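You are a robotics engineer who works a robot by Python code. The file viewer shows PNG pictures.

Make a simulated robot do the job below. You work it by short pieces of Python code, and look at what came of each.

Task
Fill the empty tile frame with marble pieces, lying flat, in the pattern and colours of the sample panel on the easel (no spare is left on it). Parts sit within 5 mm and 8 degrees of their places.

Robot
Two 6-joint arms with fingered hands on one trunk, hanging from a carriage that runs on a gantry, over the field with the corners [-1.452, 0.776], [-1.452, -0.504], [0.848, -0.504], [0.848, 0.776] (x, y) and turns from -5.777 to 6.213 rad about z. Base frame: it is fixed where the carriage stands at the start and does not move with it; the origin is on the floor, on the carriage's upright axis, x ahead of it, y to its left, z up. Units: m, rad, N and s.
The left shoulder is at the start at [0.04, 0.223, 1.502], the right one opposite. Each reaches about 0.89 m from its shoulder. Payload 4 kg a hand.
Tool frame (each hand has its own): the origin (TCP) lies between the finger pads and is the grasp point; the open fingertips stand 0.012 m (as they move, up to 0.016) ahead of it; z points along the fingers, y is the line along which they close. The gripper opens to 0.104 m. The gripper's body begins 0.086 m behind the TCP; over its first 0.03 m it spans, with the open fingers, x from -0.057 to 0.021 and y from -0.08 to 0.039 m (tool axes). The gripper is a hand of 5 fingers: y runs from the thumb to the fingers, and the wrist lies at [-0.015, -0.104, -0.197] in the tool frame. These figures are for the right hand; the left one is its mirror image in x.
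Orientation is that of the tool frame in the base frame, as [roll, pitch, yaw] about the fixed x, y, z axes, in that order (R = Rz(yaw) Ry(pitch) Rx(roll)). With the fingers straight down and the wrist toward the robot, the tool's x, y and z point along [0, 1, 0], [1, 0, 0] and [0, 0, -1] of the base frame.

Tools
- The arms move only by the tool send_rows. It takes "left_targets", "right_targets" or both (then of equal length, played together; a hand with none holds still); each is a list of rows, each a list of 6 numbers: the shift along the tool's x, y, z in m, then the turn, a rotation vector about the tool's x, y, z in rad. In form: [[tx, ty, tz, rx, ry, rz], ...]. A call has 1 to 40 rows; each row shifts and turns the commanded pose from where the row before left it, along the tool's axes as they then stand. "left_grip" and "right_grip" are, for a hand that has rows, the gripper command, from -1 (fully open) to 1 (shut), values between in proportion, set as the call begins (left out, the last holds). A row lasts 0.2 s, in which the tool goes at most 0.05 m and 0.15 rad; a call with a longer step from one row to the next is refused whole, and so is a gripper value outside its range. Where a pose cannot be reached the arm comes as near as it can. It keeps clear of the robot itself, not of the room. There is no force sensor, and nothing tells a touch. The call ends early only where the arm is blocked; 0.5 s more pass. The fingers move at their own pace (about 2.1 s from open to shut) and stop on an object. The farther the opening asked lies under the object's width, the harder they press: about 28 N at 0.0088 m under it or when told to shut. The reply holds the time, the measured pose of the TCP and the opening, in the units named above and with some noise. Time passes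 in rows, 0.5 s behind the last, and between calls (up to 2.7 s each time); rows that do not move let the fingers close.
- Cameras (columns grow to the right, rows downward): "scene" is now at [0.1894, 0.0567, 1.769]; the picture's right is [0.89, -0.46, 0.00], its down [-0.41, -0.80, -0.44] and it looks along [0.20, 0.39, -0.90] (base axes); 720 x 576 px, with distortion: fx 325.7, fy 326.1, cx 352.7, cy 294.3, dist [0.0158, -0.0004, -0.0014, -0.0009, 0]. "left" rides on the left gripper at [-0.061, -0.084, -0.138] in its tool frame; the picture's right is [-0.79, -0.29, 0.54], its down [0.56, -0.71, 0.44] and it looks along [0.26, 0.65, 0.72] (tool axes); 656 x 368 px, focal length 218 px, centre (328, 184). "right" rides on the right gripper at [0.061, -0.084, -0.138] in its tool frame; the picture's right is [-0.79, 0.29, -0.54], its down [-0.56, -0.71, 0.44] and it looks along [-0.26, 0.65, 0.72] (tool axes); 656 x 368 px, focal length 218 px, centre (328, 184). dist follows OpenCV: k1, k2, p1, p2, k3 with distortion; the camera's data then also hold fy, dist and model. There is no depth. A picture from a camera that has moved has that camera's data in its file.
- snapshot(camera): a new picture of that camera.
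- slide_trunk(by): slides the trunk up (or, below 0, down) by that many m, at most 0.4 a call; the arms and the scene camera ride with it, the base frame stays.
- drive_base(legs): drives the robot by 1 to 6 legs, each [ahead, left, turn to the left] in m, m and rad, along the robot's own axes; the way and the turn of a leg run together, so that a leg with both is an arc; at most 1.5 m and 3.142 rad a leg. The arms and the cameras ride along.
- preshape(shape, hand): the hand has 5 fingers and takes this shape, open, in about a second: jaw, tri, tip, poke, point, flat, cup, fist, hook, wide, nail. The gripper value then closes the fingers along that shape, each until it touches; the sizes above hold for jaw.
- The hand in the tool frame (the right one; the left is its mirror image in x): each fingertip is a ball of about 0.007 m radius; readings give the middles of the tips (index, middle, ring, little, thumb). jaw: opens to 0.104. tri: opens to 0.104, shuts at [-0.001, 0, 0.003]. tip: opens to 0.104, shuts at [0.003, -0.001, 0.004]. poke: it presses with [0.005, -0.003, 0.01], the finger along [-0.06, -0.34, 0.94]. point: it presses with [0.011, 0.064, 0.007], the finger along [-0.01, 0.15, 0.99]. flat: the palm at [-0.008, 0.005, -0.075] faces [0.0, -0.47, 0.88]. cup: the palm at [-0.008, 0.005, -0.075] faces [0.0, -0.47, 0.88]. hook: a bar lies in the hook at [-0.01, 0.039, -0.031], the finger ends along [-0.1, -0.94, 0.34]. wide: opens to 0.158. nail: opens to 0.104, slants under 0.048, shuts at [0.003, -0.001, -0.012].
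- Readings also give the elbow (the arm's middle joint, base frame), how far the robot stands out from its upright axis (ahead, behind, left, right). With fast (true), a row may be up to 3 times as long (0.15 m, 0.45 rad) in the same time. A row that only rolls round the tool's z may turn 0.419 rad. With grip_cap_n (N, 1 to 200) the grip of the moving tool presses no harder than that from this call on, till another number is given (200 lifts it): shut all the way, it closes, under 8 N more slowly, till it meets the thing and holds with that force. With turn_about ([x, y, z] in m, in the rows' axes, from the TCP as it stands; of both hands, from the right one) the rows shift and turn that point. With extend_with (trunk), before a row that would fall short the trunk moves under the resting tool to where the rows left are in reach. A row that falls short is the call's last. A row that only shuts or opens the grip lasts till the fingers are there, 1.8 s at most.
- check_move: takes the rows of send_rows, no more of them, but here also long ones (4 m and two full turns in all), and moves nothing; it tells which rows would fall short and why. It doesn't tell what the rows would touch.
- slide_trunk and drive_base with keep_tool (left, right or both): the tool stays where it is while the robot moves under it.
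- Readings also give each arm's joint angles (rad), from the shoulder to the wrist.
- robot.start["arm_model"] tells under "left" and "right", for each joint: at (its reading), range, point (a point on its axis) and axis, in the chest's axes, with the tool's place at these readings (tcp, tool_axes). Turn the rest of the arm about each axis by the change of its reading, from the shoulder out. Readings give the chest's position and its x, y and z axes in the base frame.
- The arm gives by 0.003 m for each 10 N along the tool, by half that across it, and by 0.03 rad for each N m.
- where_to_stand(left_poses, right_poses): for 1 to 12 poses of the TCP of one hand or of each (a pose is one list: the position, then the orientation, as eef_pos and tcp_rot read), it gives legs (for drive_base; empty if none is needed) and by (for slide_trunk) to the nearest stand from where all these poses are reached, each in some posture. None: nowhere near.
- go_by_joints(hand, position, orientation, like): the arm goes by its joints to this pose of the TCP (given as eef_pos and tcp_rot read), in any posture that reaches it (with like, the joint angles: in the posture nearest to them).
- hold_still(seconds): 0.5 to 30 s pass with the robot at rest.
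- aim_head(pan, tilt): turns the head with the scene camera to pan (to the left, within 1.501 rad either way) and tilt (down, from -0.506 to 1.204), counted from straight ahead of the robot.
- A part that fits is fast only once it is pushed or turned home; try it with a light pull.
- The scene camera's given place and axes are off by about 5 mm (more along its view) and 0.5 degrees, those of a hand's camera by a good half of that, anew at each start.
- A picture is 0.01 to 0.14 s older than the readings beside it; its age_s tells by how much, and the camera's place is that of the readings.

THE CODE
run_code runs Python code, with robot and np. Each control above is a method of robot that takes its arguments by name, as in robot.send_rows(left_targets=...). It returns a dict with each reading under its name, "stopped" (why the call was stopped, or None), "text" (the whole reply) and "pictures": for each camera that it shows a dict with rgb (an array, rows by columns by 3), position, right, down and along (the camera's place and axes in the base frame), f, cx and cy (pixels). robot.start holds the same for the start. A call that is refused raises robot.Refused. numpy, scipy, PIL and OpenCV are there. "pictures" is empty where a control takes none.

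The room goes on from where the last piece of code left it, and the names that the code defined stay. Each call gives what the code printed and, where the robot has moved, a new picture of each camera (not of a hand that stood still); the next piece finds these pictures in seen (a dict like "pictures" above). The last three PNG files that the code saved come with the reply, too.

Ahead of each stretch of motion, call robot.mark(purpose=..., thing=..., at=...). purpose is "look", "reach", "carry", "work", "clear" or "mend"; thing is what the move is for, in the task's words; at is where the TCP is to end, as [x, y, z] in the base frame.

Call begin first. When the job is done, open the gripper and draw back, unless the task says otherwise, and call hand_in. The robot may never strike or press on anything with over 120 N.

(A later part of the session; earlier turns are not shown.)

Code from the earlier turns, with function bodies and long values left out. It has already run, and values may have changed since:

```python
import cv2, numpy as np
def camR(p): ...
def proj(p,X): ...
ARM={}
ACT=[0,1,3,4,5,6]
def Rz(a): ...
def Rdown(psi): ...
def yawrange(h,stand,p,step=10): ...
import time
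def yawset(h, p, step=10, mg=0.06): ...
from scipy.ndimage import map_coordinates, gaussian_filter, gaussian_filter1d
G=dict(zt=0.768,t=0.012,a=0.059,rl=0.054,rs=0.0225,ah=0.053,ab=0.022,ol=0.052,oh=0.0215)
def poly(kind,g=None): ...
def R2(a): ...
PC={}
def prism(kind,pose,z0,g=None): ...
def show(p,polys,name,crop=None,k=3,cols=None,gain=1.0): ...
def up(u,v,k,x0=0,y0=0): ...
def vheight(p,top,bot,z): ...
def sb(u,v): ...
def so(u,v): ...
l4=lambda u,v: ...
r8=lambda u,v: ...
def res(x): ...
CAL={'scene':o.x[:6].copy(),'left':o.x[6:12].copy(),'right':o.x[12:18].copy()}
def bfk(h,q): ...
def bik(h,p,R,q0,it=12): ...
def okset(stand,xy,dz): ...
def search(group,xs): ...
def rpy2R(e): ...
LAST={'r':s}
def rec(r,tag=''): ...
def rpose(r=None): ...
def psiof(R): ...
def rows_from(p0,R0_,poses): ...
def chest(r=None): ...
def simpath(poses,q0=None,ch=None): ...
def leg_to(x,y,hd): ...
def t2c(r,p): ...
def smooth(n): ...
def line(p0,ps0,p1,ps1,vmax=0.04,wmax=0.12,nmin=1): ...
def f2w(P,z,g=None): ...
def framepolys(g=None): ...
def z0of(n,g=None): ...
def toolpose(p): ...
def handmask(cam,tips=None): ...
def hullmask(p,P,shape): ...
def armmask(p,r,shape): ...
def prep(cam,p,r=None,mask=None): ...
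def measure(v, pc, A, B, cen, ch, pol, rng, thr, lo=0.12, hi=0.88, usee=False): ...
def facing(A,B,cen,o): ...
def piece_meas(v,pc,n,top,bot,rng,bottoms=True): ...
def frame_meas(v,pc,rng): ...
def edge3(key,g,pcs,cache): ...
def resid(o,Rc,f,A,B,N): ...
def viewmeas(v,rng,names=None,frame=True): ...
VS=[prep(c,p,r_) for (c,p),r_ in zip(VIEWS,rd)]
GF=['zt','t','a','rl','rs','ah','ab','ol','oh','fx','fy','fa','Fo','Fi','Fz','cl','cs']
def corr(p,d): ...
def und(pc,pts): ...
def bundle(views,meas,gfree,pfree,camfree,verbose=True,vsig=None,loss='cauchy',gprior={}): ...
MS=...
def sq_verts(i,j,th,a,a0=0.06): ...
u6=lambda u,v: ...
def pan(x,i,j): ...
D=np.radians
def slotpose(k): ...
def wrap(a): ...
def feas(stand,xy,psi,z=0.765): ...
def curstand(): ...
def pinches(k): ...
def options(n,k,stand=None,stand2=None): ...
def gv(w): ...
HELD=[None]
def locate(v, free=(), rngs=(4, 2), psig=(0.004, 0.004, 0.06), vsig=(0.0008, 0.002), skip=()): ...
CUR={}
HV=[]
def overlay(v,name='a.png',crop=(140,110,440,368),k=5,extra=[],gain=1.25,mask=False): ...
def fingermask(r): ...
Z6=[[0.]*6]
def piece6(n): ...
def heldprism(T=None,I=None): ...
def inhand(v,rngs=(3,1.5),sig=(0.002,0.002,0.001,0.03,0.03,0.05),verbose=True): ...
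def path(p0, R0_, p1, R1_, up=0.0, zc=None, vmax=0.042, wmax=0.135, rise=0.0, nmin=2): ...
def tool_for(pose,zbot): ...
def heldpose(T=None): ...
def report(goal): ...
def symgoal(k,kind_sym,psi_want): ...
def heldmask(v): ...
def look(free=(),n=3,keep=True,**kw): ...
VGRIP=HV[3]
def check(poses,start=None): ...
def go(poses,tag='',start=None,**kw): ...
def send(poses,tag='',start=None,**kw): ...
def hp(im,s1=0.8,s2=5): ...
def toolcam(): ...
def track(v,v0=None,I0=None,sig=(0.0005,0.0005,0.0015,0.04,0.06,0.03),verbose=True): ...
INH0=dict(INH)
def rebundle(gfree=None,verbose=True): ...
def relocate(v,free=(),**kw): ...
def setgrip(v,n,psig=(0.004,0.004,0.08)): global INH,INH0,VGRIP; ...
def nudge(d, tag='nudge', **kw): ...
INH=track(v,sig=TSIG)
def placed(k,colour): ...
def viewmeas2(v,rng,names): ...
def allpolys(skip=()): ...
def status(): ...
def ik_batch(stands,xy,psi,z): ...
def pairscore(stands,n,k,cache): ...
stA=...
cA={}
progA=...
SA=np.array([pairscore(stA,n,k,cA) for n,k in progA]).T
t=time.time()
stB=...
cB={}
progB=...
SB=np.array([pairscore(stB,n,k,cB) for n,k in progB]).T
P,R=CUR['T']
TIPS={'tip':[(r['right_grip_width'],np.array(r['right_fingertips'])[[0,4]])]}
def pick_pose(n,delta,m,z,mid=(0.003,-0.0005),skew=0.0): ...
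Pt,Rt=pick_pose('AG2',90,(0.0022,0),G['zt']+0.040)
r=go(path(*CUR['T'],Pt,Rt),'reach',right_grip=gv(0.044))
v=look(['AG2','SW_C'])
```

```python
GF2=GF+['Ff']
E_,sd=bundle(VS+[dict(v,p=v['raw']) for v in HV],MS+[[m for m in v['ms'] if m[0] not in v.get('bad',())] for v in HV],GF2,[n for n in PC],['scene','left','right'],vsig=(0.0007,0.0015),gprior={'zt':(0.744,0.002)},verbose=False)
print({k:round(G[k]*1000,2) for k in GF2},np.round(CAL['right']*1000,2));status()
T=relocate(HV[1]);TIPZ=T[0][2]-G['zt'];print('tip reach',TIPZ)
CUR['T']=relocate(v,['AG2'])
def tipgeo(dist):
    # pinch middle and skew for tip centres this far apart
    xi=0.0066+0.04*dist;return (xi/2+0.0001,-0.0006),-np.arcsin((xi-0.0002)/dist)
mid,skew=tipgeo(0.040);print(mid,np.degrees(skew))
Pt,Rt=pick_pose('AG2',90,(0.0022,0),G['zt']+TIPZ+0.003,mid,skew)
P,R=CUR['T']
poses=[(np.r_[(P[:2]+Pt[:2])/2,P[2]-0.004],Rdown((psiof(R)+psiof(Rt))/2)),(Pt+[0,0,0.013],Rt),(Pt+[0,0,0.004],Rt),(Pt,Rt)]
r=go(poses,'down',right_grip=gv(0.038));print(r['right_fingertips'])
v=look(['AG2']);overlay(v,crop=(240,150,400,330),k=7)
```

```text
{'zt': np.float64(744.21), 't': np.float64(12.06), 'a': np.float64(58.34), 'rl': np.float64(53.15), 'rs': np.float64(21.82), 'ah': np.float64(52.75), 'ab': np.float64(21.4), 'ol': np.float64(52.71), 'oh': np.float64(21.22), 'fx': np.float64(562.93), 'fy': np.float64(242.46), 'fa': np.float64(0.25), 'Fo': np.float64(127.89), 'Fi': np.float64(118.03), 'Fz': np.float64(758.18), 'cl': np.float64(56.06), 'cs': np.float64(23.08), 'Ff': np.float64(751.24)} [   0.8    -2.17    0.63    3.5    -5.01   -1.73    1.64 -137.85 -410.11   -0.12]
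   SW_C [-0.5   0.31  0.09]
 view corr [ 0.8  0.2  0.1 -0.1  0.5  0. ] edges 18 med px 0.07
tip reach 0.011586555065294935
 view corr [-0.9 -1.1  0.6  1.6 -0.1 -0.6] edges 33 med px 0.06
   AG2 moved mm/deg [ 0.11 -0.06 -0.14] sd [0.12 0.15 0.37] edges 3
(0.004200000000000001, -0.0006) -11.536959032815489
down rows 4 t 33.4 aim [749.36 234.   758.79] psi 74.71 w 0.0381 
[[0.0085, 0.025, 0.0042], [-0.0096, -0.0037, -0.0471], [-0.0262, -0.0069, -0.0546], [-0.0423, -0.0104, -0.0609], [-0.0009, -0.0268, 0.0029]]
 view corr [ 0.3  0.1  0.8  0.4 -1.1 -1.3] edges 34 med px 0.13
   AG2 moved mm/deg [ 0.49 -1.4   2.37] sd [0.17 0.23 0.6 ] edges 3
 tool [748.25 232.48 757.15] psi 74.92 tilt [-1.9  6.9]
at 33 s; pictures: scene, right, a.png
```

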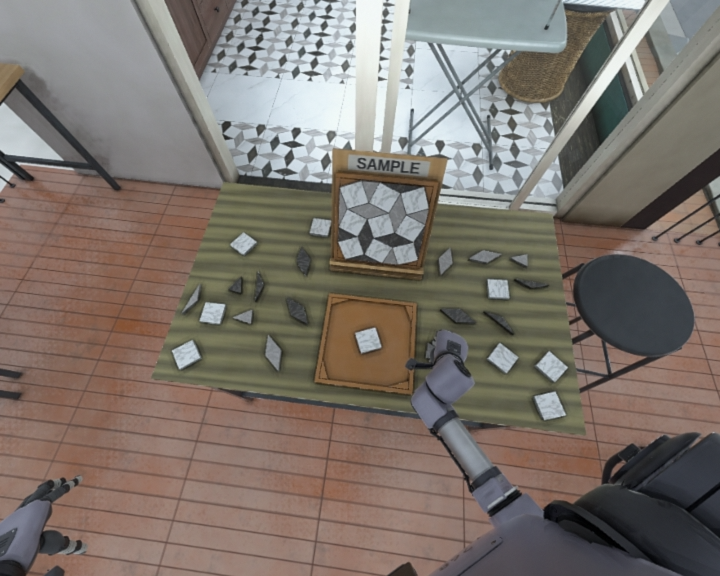

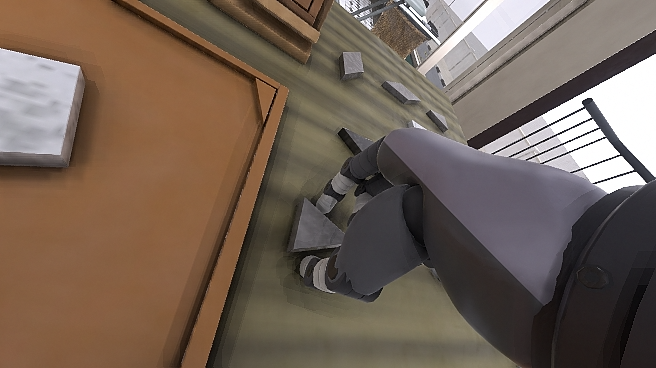

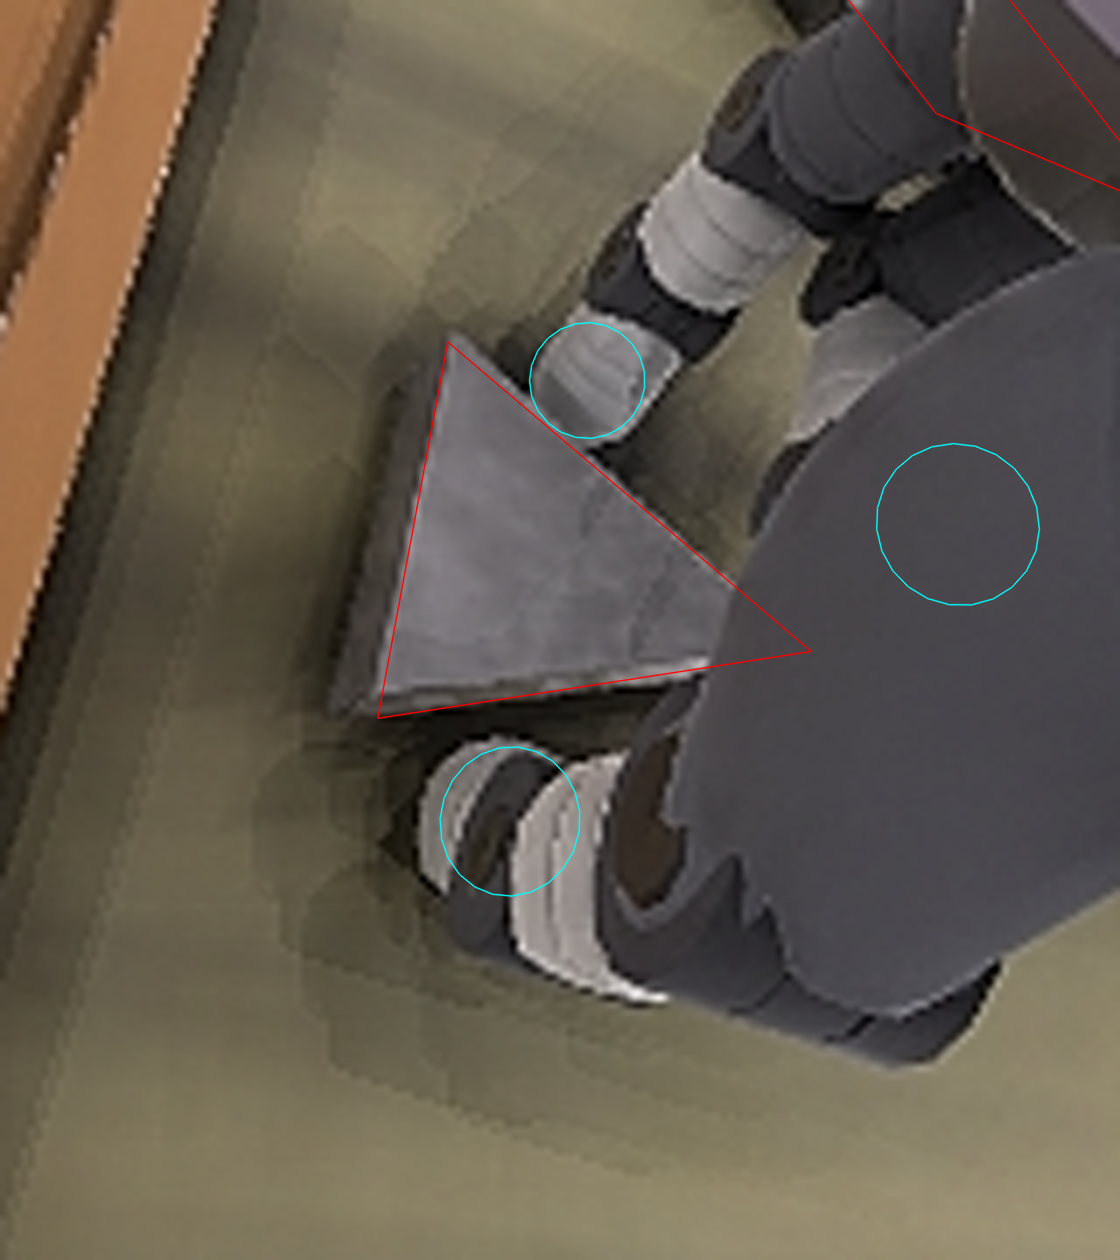

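```python
PC['AG2']=PC['AG2']-np.array([0.00049,-0.0014,D(2.37)])
def coarse(v,prismf,kind,span=(0.0035,0.0035,D(5)),steps=(29,29,21),mask=None,prior=(0.003,0.003,D(5)),pcam=None):
    # grid search of (dx,dy,dyaw) on the colour steps along all visible top and bottom edges
    pc=pcam or corr(v['p'],CAL['right']);top,bot=prismf(np.zeros(3));cen=top.mean(0);N=len(top);mask=v['mask'] if mask is None else mask
    if 'feat' not in v:
        im=np.log(np.asarray(v['p']['rgb'],np.float32)+12);v['feat']=[im.mean(2),3*((im[...,0]+im[...,1])/2-im[...,2])]
    eps=np.diag([1e-4,1e-4,1e-3]);pert=[prismf(e) for e in eps]
    grid_=np.stack(np.meshgrid(*[np.linspace(-a,a,n) for a,n in zip(span,steps)],indexing='ij'),-1).reshape(-1,3);S=np.zeros(len(grid_));d=np.arange(-12,12.01,0.25);ne=0
    for w in (0,1):
        for i in range(N):
            j=(i+1)%N;f=facing(top[i],top[j],cen,pc['position'])
            if w==1 and f<0.12: continue
            u=np.linspace(0.08,0.88,28)[:,None];E=lambda PB:proj(pc,PB[w][i]+u*(PB[w][j]-PB[w][i]))
            uv=E((top,bot));t=uv[-1]-uv[0];t/=np.linalg.norm(t);nr=np.array([t[1],-t[0]]);ii=np.round(uv).astype(int)
            if (uv.mean(0)-proj(pc,(top,bot)[w].mean(0))[0])@nr<0:nr=-nr
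            ok=(ii[:,0]>2)&(ii[:,0]<653)&(ii[:,1]>2)&(ii[:,1]<365);ok[ok]=~mask[ii[ok,1],ii[ok,0]]
            if ok.sum()<5: continue
            J=np.array([(E(pb)-uv)@nr/e for pb,e in zip(pert,np.diag(eps))]).T[ok];Sx=uv[ok][:,None]+d[None,:,None]*nr
            idx=np.clip(np.round((grid_@J.T-d[0])/0.25).astype(int),0,len(d)-1);rows=np.arange(ok.sum())[None]
            g=[(gaussian_filter1d(map_coordinates(F,[Sx[...,1],Sx[...,0]],order=1,mode='nearest'),2.4,axis=1,order=1)*4)[rows,idx].mean(1) for F in v['feat']]
            if w==0 and (kind[1]!='D' or f>0.12): g[0]=np.minimum(g[0],0)
            if w==0 and f>0.12: g[1]=0*g[1]
            else: g[1]=np.maximum(g[1],0)
            S+=np.sqrt(ok.sum()/28)*np.log1p(np.hypot(g[0],g[1])/0.03);ne+=1
    S-=0.15*((grid_/prior)**2).sum(1);k=S.argmax();return grid_[k],S[k],ne
def refit(v,n,span=(0.0035,0.0035,D(5))):
    c=PC[n].copy();dlt,sc_,ne=coarse(v,lambda e:prism(n[0],c+e,z0of(n)),n,span);PC[n]=c+dlt;print('  coarse',n,np.round(dlt*[1e3,1e3,57.3],2),'score %.1f'%sc_,ne)
    return relocate(v,[n],rngs=(1.0,),psig=(0.001,0.001,0.02))
keep=PC['AG2'].copy();CUR['T']=relocate(v,skip=['AG2']);refit(v,'AG2');PC['AG2']=keep.copy();v['bad']=['AG2']
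r=rec(robot.send_rows(right_targets=Z6,right_grip=1.0,grip_cap_n=8),'close');print(r['clock'],r['right_grip_width'],r['right_fingertips'])
v=look(skip=['AG2']);refit(v,'AG2');overlay(v,crop=(240,150,400,330),k=7)
```

```text
view corr [ 0.4  0.1  0.7  0.1 -1.  -1.6] edges 31 med px 0.13
  coarse AG2 [0.25 0.   0.  ] score 9.7 5
 view corr [ 0.4 -0.   0.7 -0.3 -0.9 -1.9] edges 34 med px 0.14
   AG2 moved mm/deg [ 0.02 -0.04  0.09] sd [0.14 0.18 0.38] edges 3
34.7 0.0229 [[0.0066, 0.0141, 0.0037], [-0.0103, -0.0041, -0.0499], [-0.0258, -0.0066, -0.0577], [-0.042, -0.0099, -0.0647], [0.0001, -0.0204, 0.0034]]
 view corr [ 0.3  0.1  0.7 -0.2 -0.9 -1.7] edges 31 med px 0.14
 tool [748.3  232.21 757.39] psi 74.96 tilt [-1.5  6.5]
  coarse AG2 [-2.75 -2.   -1.  ] score 3.9 3
 view corr [ 0.3  0.1  0.7 -0.2 -0.9 -1.7] edges 32 med px 0.13
   AG2 moved mm/deg [-0.1   0.01 -0.05] sd [0.28 1.   0.9 ] edges 1
at 35 s; pictures: scene, right, a.png
```

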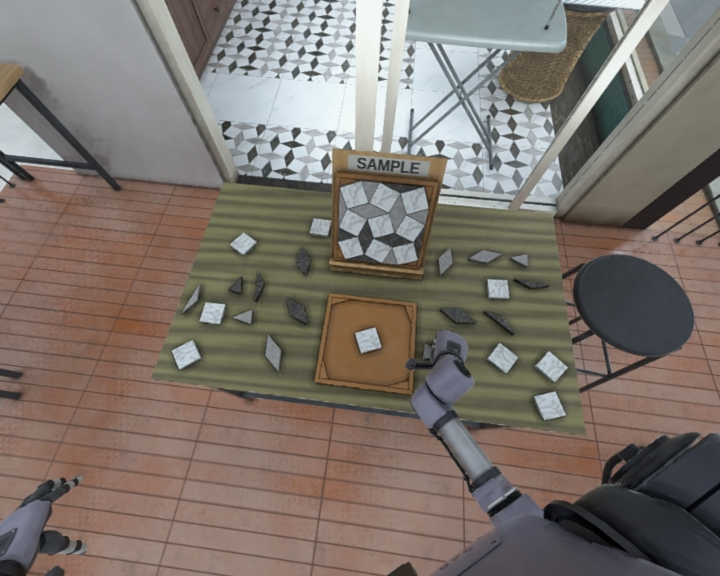

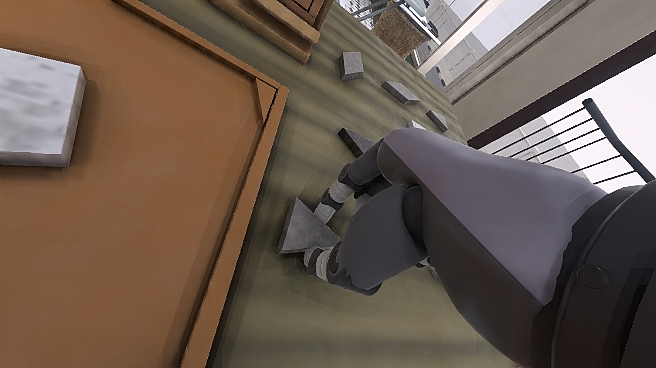

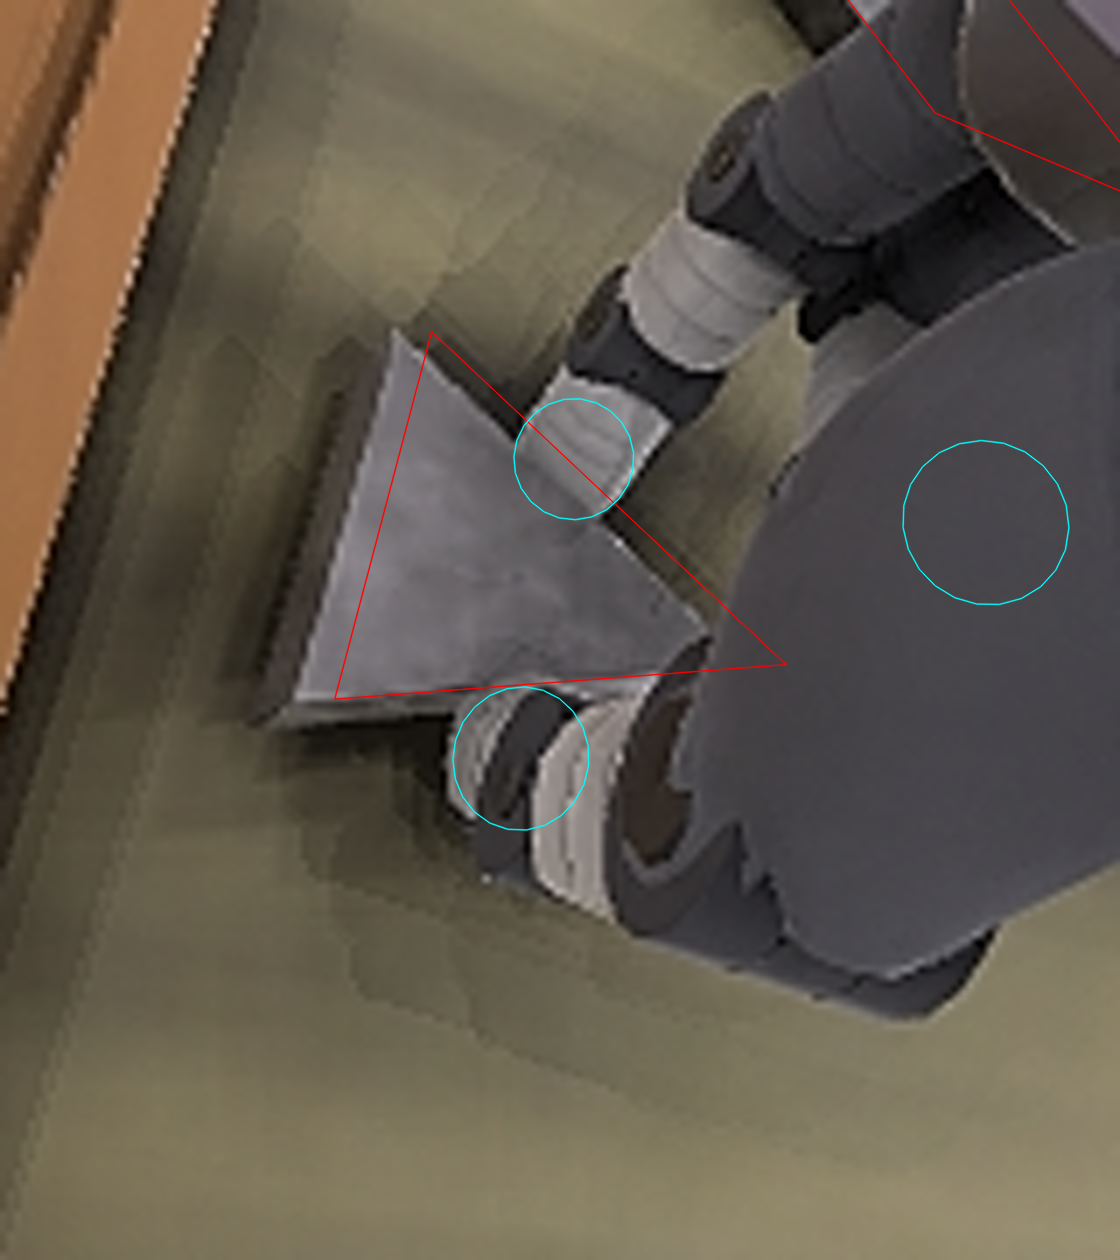

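```python
def fingermask(r):
    p=toolcam()
    m=np.zeros((368,656),np.uint8);cv2.fillPoly(m,[np.array([(376,150),(380,132),(400,124),(430,126),(480,148),(550,160),(610,186),(656,176),(656,368),(530,368),(480,340),(440,300),(424,266),(400,230),(385,180)],np.int32)],1)
    T=np.array(r['right_fingertips'])
    def caps(pts,rad):
        for (a,b),(ra,rb) in zip(zip(pts[:-1],pts[1:]),zip(rad[:-1],rad[1:])):
            for u in np.linspace(0,1,10):
                X=np.array(a)+(np.array(b)-np.array(a))*u;z=(X-p['position'])@camR(p)[2]
                cv2.circle(m,tuple(np.round(proj(p,X)[0]).astype(int).tolist()),int((ra+(rb-ra)*u)*218/z+1.5),1,-1)
    caps([T[4],[T[4][0],0.75*T[4][1]-0.0135,-0.035],[0.002,0.25*T[4][1]-0.021,-0.062],[0.002,-0.025,-0.08]],[0.0085,0.011,0.016,0.016])
    for k in (0,1):
        if T[k][2]>-0.02: caps([T[k],[T[k][0],0.5*T[k][1]+0.026,-0.03],[T[k][0],0.025,-0.065]],[0.008,0.0095,0.012])
        else: caps([[-0.01,0.004,-0.04],[-0.01,0.02,-0.045],[-0.01,0.025,-0.065]],[0.01,0.011,0.012])
    return m>0
v['mask']=v['fmask']=fingermask(LAST['r']);v['bad']=['AG2']
PC['AG2']=keep+[-0.007,0,0];refit(v,'AG2',(0.004,0.004,D(7)));a1=PC['AG2'].copy();print(np.round((a1-keep)*[1e3,1e3,57.3],2))
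v2=look(skip=['AG2']);v2['bad']=['AG2'];refit(v2,'AG2');print(np.round((PC['AG2']-keep)*[1e3,1e3,57.3],2))
overlay(v2,crop=(240,150,400,330),k=7,mask=True)
```

```text
coarse AG2 [ 0.29 -3.43 -1.4 ] score 9.6 5
 view corr [ 0.3  0.1  0.6 -0.5 -0.8 -1.9] edges 34 med px 0.13
   AG2 moved mm/deg [-0.13  0.06  0.07] sd [0.13 0.17 0.31] edges 3
[-6.85 -3.37 -1.33]
 view corr [ 0.3  0.1  0.7 -0.2 -0.9 -1.7] edges 31 med px 0.14
 tool [748.29 232.19 757.4 ] psi 74.95 tilt [-1.5  6.5]
  coarse AG2 [0. 0. 0.] score 9.8 5
 view corr [ 0.3  0.1  0.6 -0.5 -0.8 -1.9] edges 34 med px 0.12
   AG2 moved mm/deg [0.   0.   0.02] sd [0.13 0.17 0.31] edges 3
[-6.85 -3.37 -1.31]
at 35 s; pictures: a.png
```

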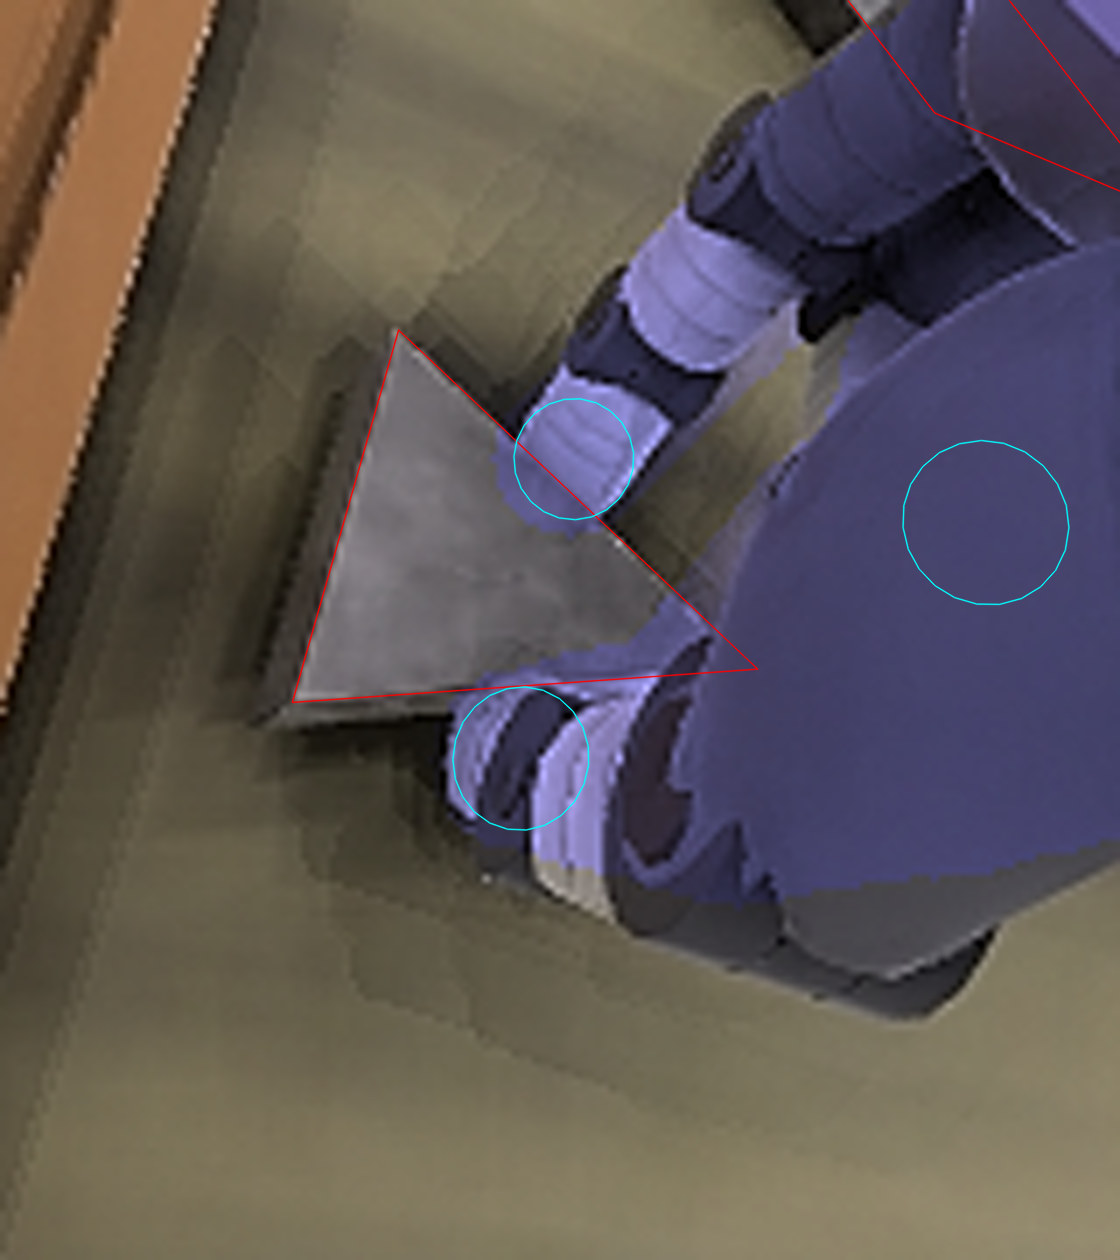

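```python
def setgrip(v,n):
    global INH,INH0,VGRIP
    P,R=toolpose(v['p']);c,Rp=piece6(n)
    INH0=dict(p=R.T@(c-P),R=R.T@Rp);INH=dict(INH0);VGRIP=v;v['bad']=[n];HELD[0]=n
    print(' in hand',np.round(INH0['p']*1000,2),'yaw %.2f'%np.degrees(np.arctan2(INH0['R'][1,0],INH0['R'][0,0])))
setgrip(v2,'AG2');PC['AG2']=keep.copy();CUR['T']=toolpose(v2['p'])
goal=slotpose('Ab')
robot.mark(purpose='carry',thing='grey pointed triangle marble piece',at=[*map(float,goal[:2]),0.765])
P,R=CUR['T']
r=go([(P+[0,0,0.004],R),(P+[0,0,0.012],R)],'lift');print(r['right_fingertips'])
v=look();INH=track(v,sig=(0.002,0.0012,0.001,0.04,0.1,0.04));overlay(v,crop=(240,150,400,330),k=7,extra=heldprism())
```

```text
in hand [11.55 -3.98  1.25] yaw 170.01
lift rows 2 t 35.6 aim [748.29 232.15 769.51] psi 74.95 w 0.0149 
[[0.0059, 0.0058, 0.0017], [-0.0113, -0.003, -0.0574], [-0.0275, -0.006, -0.0639], [-0.0416, -0.0076, -0.069], [0.0005, -0.0123, 0.0011]]
 view corr [ 1.4 -1.   1.2 -0.1 -1.6  0.3] edges 34 med px 0.11
 tool [747.67 233.28 768.69] psi 74.95 tilt [-1.5  5.8]
 slip [ 0.59 -1.5   0.77  0.46 -2.47  0.28] sd [0.52 0.59 0.89 2.04 3.81 1.49] rms 1.13 n 729 px shift [-2.08  1.7 ]
at 36 s; pictures: scene, right, a.png
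```

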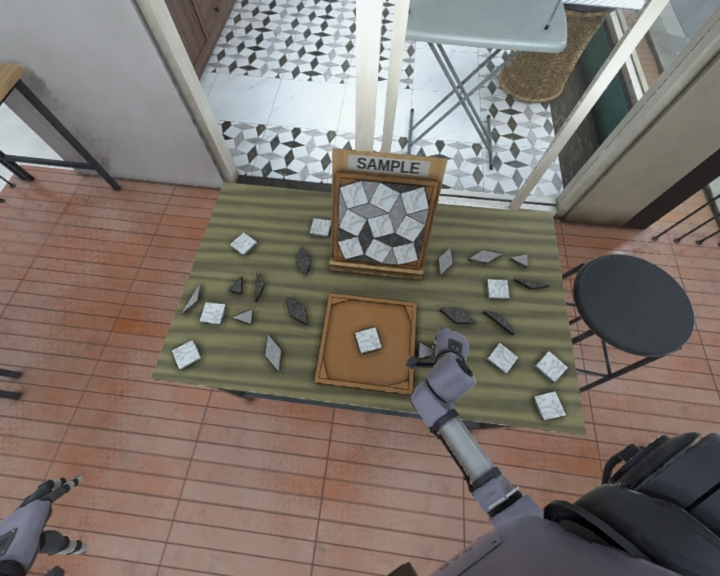

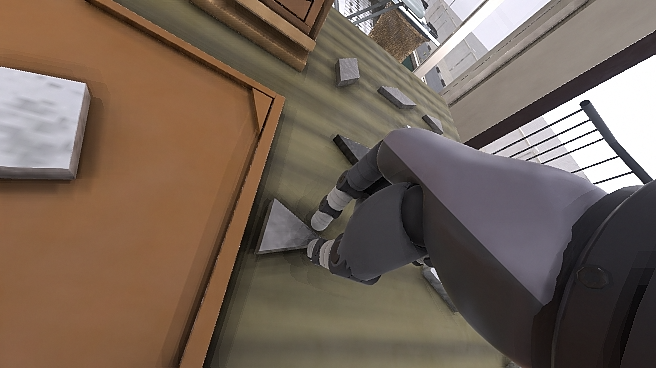

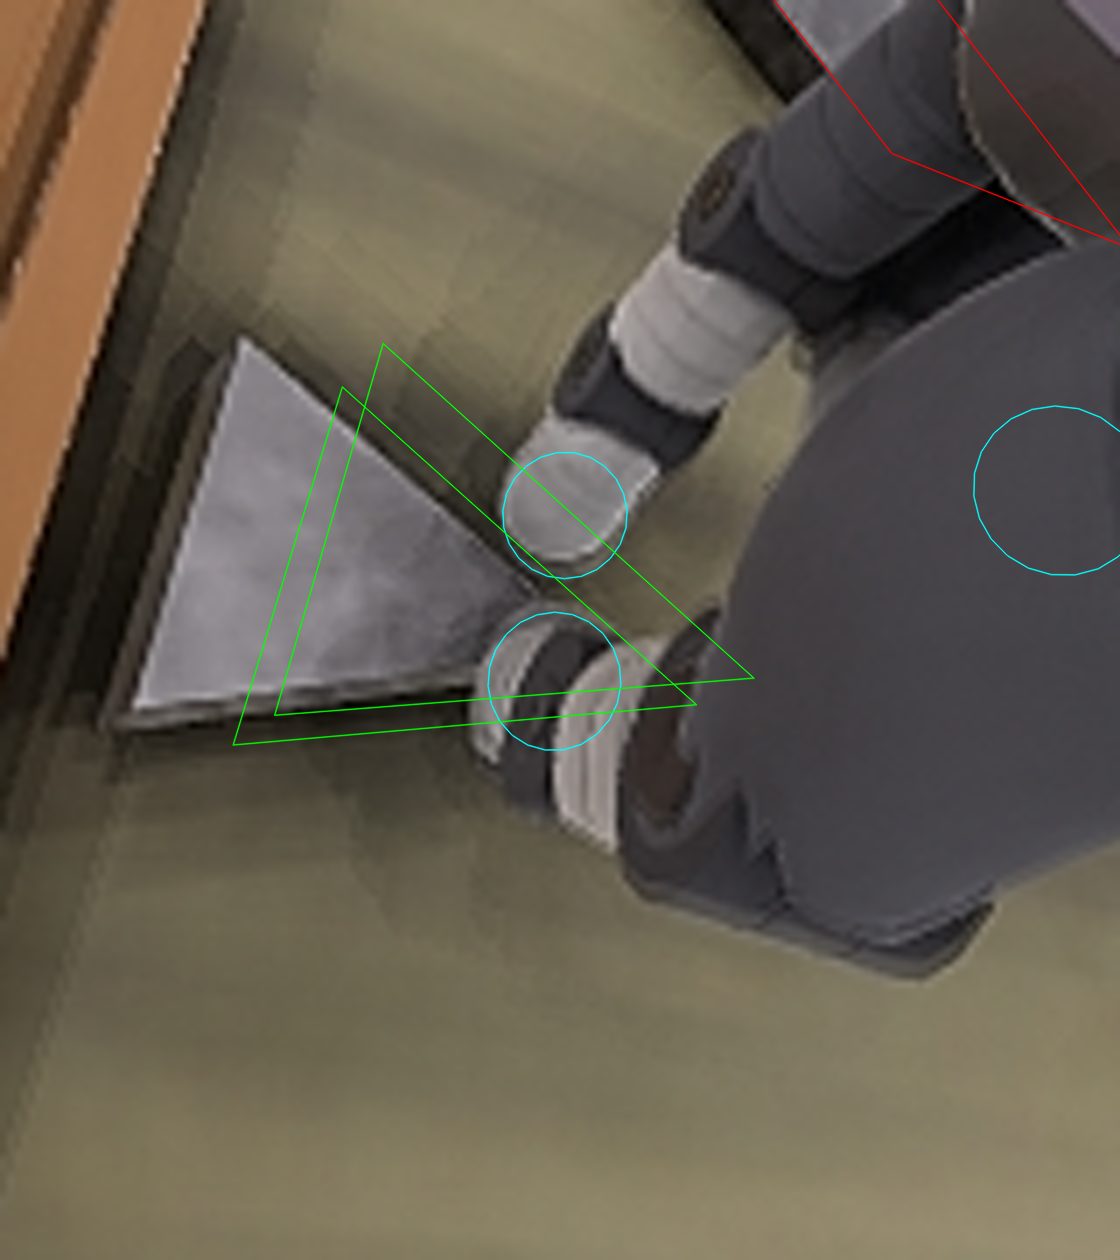

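```python
HELD[0]=None;HV[-1]['bad']=['AG2']
PC['AG2']=keep+[-0.024,-0.002,0]
v=look(skip=['AG2']);v['bad']=['AG2'];refit(v,'AG2',(0.005,0.005,D(10)));refit(v,'AG2');print(PC['AG2'],np.degrees(PC['AG2'][2]))
print(prism('A',PC['AG2'],G['zt'])[0],'frame outer x',G['fx']+G['Fo'])
overlay(v,crop=(200,130,400,330),k=6)
for vv in HV: 
    vv['bad']=list(vv.get('bad',[]))+['AG2']
for ms in MS: ms[:]=[m for m in ms if m[0]!='AG2']
st=curstand();a=np.degrees(PC['AG2'][2])
for d in (0,67.5,120,180,240,292.5):
    print(d,'pick',round(a+d),round(feas(st,PC['AG2'],D(a+d),0.759)[0],2),[(k,round(feas(st,slotpose(k),slotpose(k)[2]+D(d))[0],2)) for k in ('Ab','Ar','At')])
```

```text
view corr [ 1.2 -1.   1.1 -0.2 -1.7  0.4] edges 34 med px 0.10
 tool [747.63 233.24 768.62] psi 74.95 tilt [-1.4  5.8]
  coarse AG2 [ 3.57 -0.36  1.  ] score 12.6 5
 view corr [ 1.3 -0.9  0.8 -0.3 -2.   0.4] edges 33 med px 0.08
   AG2 moved mm/deg [0.16 0.03 0.58] sd [0.12 0.28 0.37] edges 2
  coarse AG2 [0. 0. 0.] score 12.5 5
 view corr [ 1.3 -0.9  0.8 -0.3 -2.   0.4] edges 33 med px 0.08
   AG2 moved mm/deg [0.01 0.02 0.08] sd [0.12 0.28 0.37] edges 2
[ 0.7227  0.2324 -0.0364] -2.0871715562574233
[[0.7578 0.2311 0.7563]
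 [0.7059 0.2544 0.7563]
 [0.7043 0.2116 0.7563]] frame outer x 0.6908253731240543
0 pick -2 0.06 [('Ab', -1), ('Ar', np.float64(0.52)), ('At', -1)]
67.5 pick 65 0.06 [('Ab', -1), ('Ar', np.float64(0.14)), ('At', -1)]
120 pick 118 0.28 [('Ab', np.float64(0.17)), ('Ar', -1), ('At', -1)]
180 pick 178 0.63 [('Ab', -1), ('Ar', np.float64(0.03)), ('At', -1)]
240 pick 238 0.26 [('Ab', -1), ('Ar', np.float64(0.01)), ('At', np.float64(0.17))]
292.5 pick 290 -1 [('Ab', -1), ('Ar', np.float64(0.18)), ('At', np.float64(0.28))]
at 36 s; pictures: a.png
```

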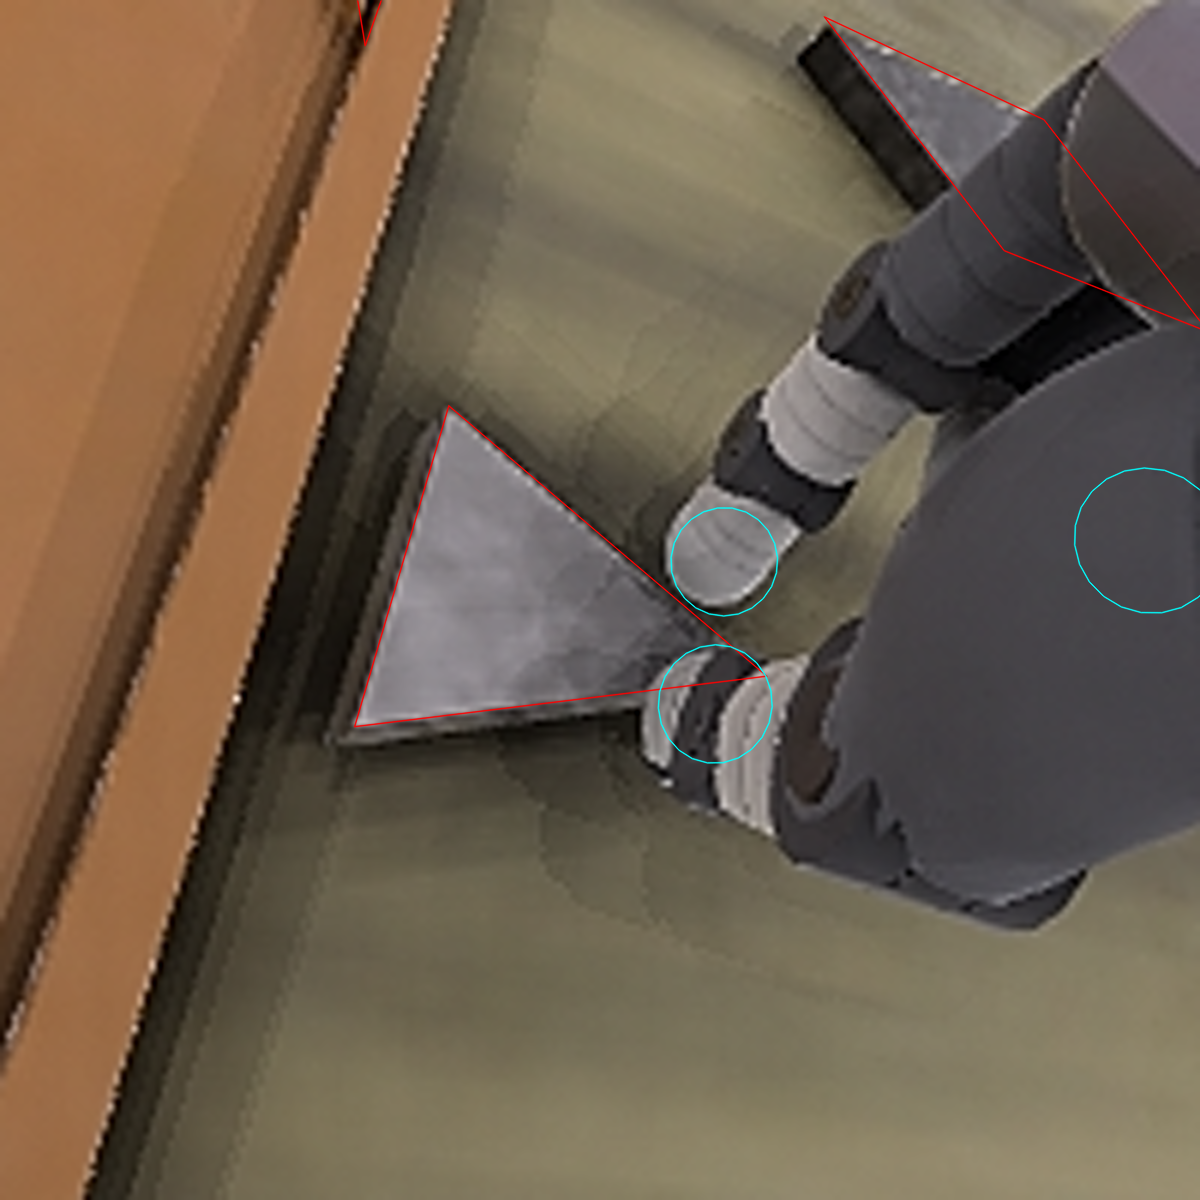

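```python
V=prism('A',PC['AG2'],G['zt'])[0][1]
psi=D(106);Rt=Rdown(psi)
def tri_tips(w): return np.array([[0.0072+0.028*w,w/2+0.0066,0.004],[-0.0098,w/2+0.0066,0.004],[0,-w/2-0.0074,0.003]])
idx=np.r_[V[0]-0.0057,V[1]+0.0068]
Pt=np.r_[idx,0]-Rt@np.r_[tri_tips(0.046)[0,:2],0];Pt[2]=G['zt']+TIPZ+0.003
robot.mark(purpose='mend',thing='grey pointed triangle marble piece',at=[float(x) for x in Pt])
P,R=CUR['T']
r=go([(P+[0,0,0.010],R),(P+[0,0,0.024],R)],'up')
r=rec(robot.preshape(shape='tri',hand='right'),'tri');print(r['clock'],r['right_grip_width'])
ph=Pt+[0,0,0.016]
poses=path(*CUR['cmd'],ph+[0,0,0.012],Rt,nmin=6)+[(ph+[0,0,0.005],Rt),(ph,Rt)]
r=go(poses,'hover',start=CUR['cmd'],right_grip=gv(0.046));print(r['right_fingertips'])
v=look(['AG2'],rngs=(2,1));overlay(v,crop=(200,130,400,330),k=6)
P,R=CUR['T'];print('tips',np.array(r['right_fingertips'])[[0,1,4]]@R.T+P,'corner',prism('A',PC['AG2'],G['zt'])[0][1])
```

```text
up rows 2 t 36.8 aim [747.63 233.24 792.62] psi 74.95 w 0.0 
37.7 0.0944
hover rows 8 t 39.9 aim [716.52 235.08 774.79] psi 106.00 w 0.0462 
[[0.0085, 0.03, 0.004], [-0.0102, 0.03, 0.0041], [-0.0263, -0.0074, -0.055], [-0.0417, -0.0105, -0.061], [0.0, -0.0309, 0.0029]]
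 view corr [-0.1  0.5  1.2  0.7 -0.1 -1.3] edges 25 med px 0.14
   AG2 moved mm/deg [-0.38  0.05 -0.42] sd [0.12 0.19 0.5 ] edges 3
 tool [717.03 235.01 775.93] psi 105.75 tilt [ 2.4 -2.1]
tips [[0.7007 0.2616 0.7718]
 [0.7187 0.2666 0.7718]
 [0.7254 0.2053 0.7731]] corner [0.7057 0.2546 0.7563]
at 40 s; pictures: scene, right, a.png
```

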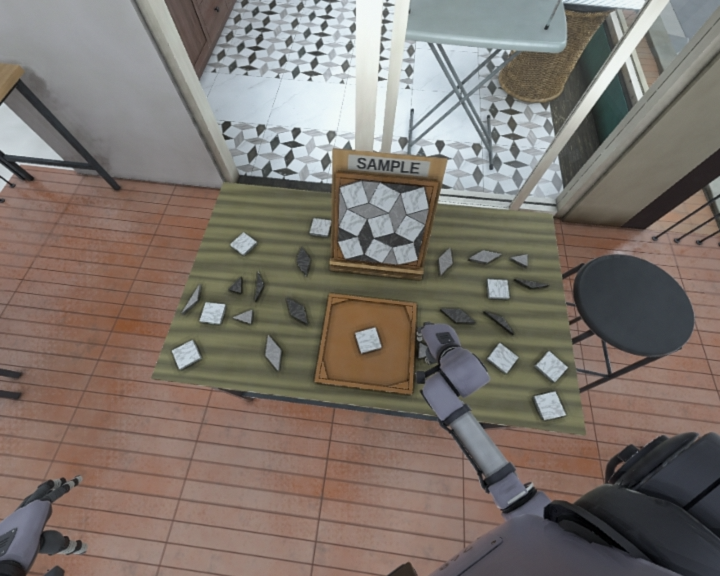

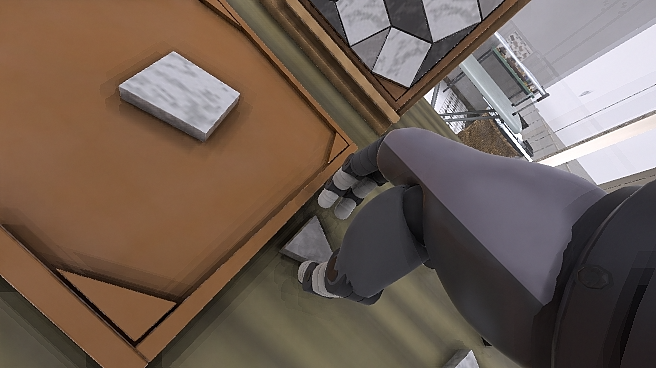

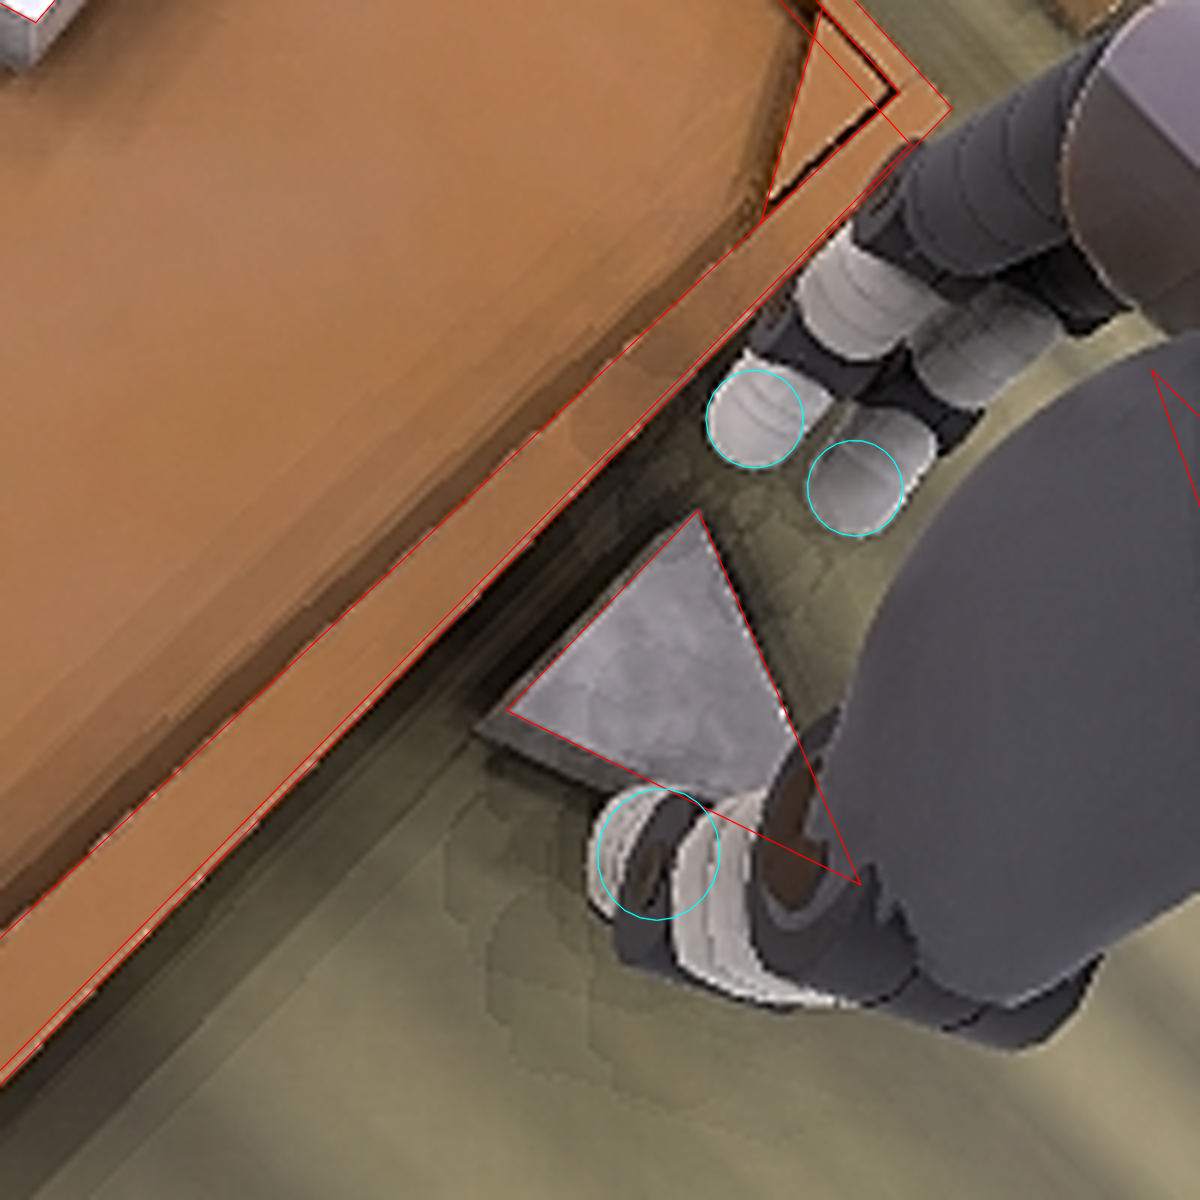

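```python
P,R=CUR['T'];Pt=np.r_[P[:2]+[-0.0009,-0.0009],G['zt']+TIPZ+0.0033]
r=go([(Pt+[0,0,0.009],R),(Pt+[0,0,0.003],R),(Pt,R)],'down')
keep=PC['AG2'].copy();v=look(skip=['AG2']);v['bad']=['AG2'];refit(v,'AG2')
P,R=CUR['T'];T_=np.array(r['right_fingertips'])[[0,1,4]]@R.T+P;print('tips',T_,'corner',prism('A',PC['AG2'],G['zt'])[0][1])
if abs(P[2]-Pt[2])<0.0012:
    r=rec(robot.send_rows(right_targets=Z6,right_grip=1.0,grip_cap_n=8),'close');print(r['clock'],r['right_grip_width'],r['right_fingertips'])
    v=look(skip=['AG2']);v['bad']=['AG2'];refit(v,'AG2',(0.006,0.006,D(10)));refit(v,'AG2',(0.002,0.002,D(4)))
overlay(v,crop=(240,150,400,330),k=7)
```

```text
down rows 3 t 41.0 aim [716.13 234.11 759.09] psi 105.75 w 0.0462 
 view corr [ 0.2  0.1 -0.  -0.1  0.5 -1. ] edges 20 med px 0.13
 tool [716.44 234.78 758.27] psi 105.73 tilt [ 1.3 -1.3]
  coarse AG2 [-1.5  -0.25  0.  ] score 8.1 4
 view corr [ 0.2  0.2  0.   0.   0.3 -0.6] edges 23 med px 0.13
   AG2 moved mm/deg [-0.21 -0.12  0.31] sd [0.11 0.2  0.44] edges 3
tips [[0.7001 0.2614 0.7542]
 [0.7181 0.2664 0.7541]
 [0.7248 0.205  0.7554]] corner [0.7038 0.2541 0.7563]
42.1 0.0316 [[0.008, 0.0255, 0.0037], [-0.0107, 0.0167, 0.0036], [-0.0263, -0.0074, -0.055], [-0.0417, -0.0105, -0.061], [0.0, -0.0272, 0.0036]]
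 view corr [ 0.2  0.3  0.1  0.1  0.8 -0.9] edges 20 med px 0.12
 tool [716.61 234.92 758.27] psi 105.73 tilt [ 1.5 -0.8]
  coarse AG2 [ 2.14 -2.14 -3.  ] score 5.7 3
 view corr [ 0.2  0.3  0.1  0.2  0.8 -0.9] edges 22 med px 0.10
   AG2 moved mm/deg [ 0.05 -0.11  0.1 ] sd [0.11 0.23 0.45] edges 2
  coarse AG2 [ 0.   -0.14 -0.4 ] score 5.8 3
 view corr [ 0.2  0.3  0.1  0.2  0.8 -0.9] edges 22 med px 0.09
   AG2 moved mm/deg [-0.    0.11  0.33] sd [0.11 0.23 0.45] edges 2
at 42 s; pictures: scene, right, a.png
```

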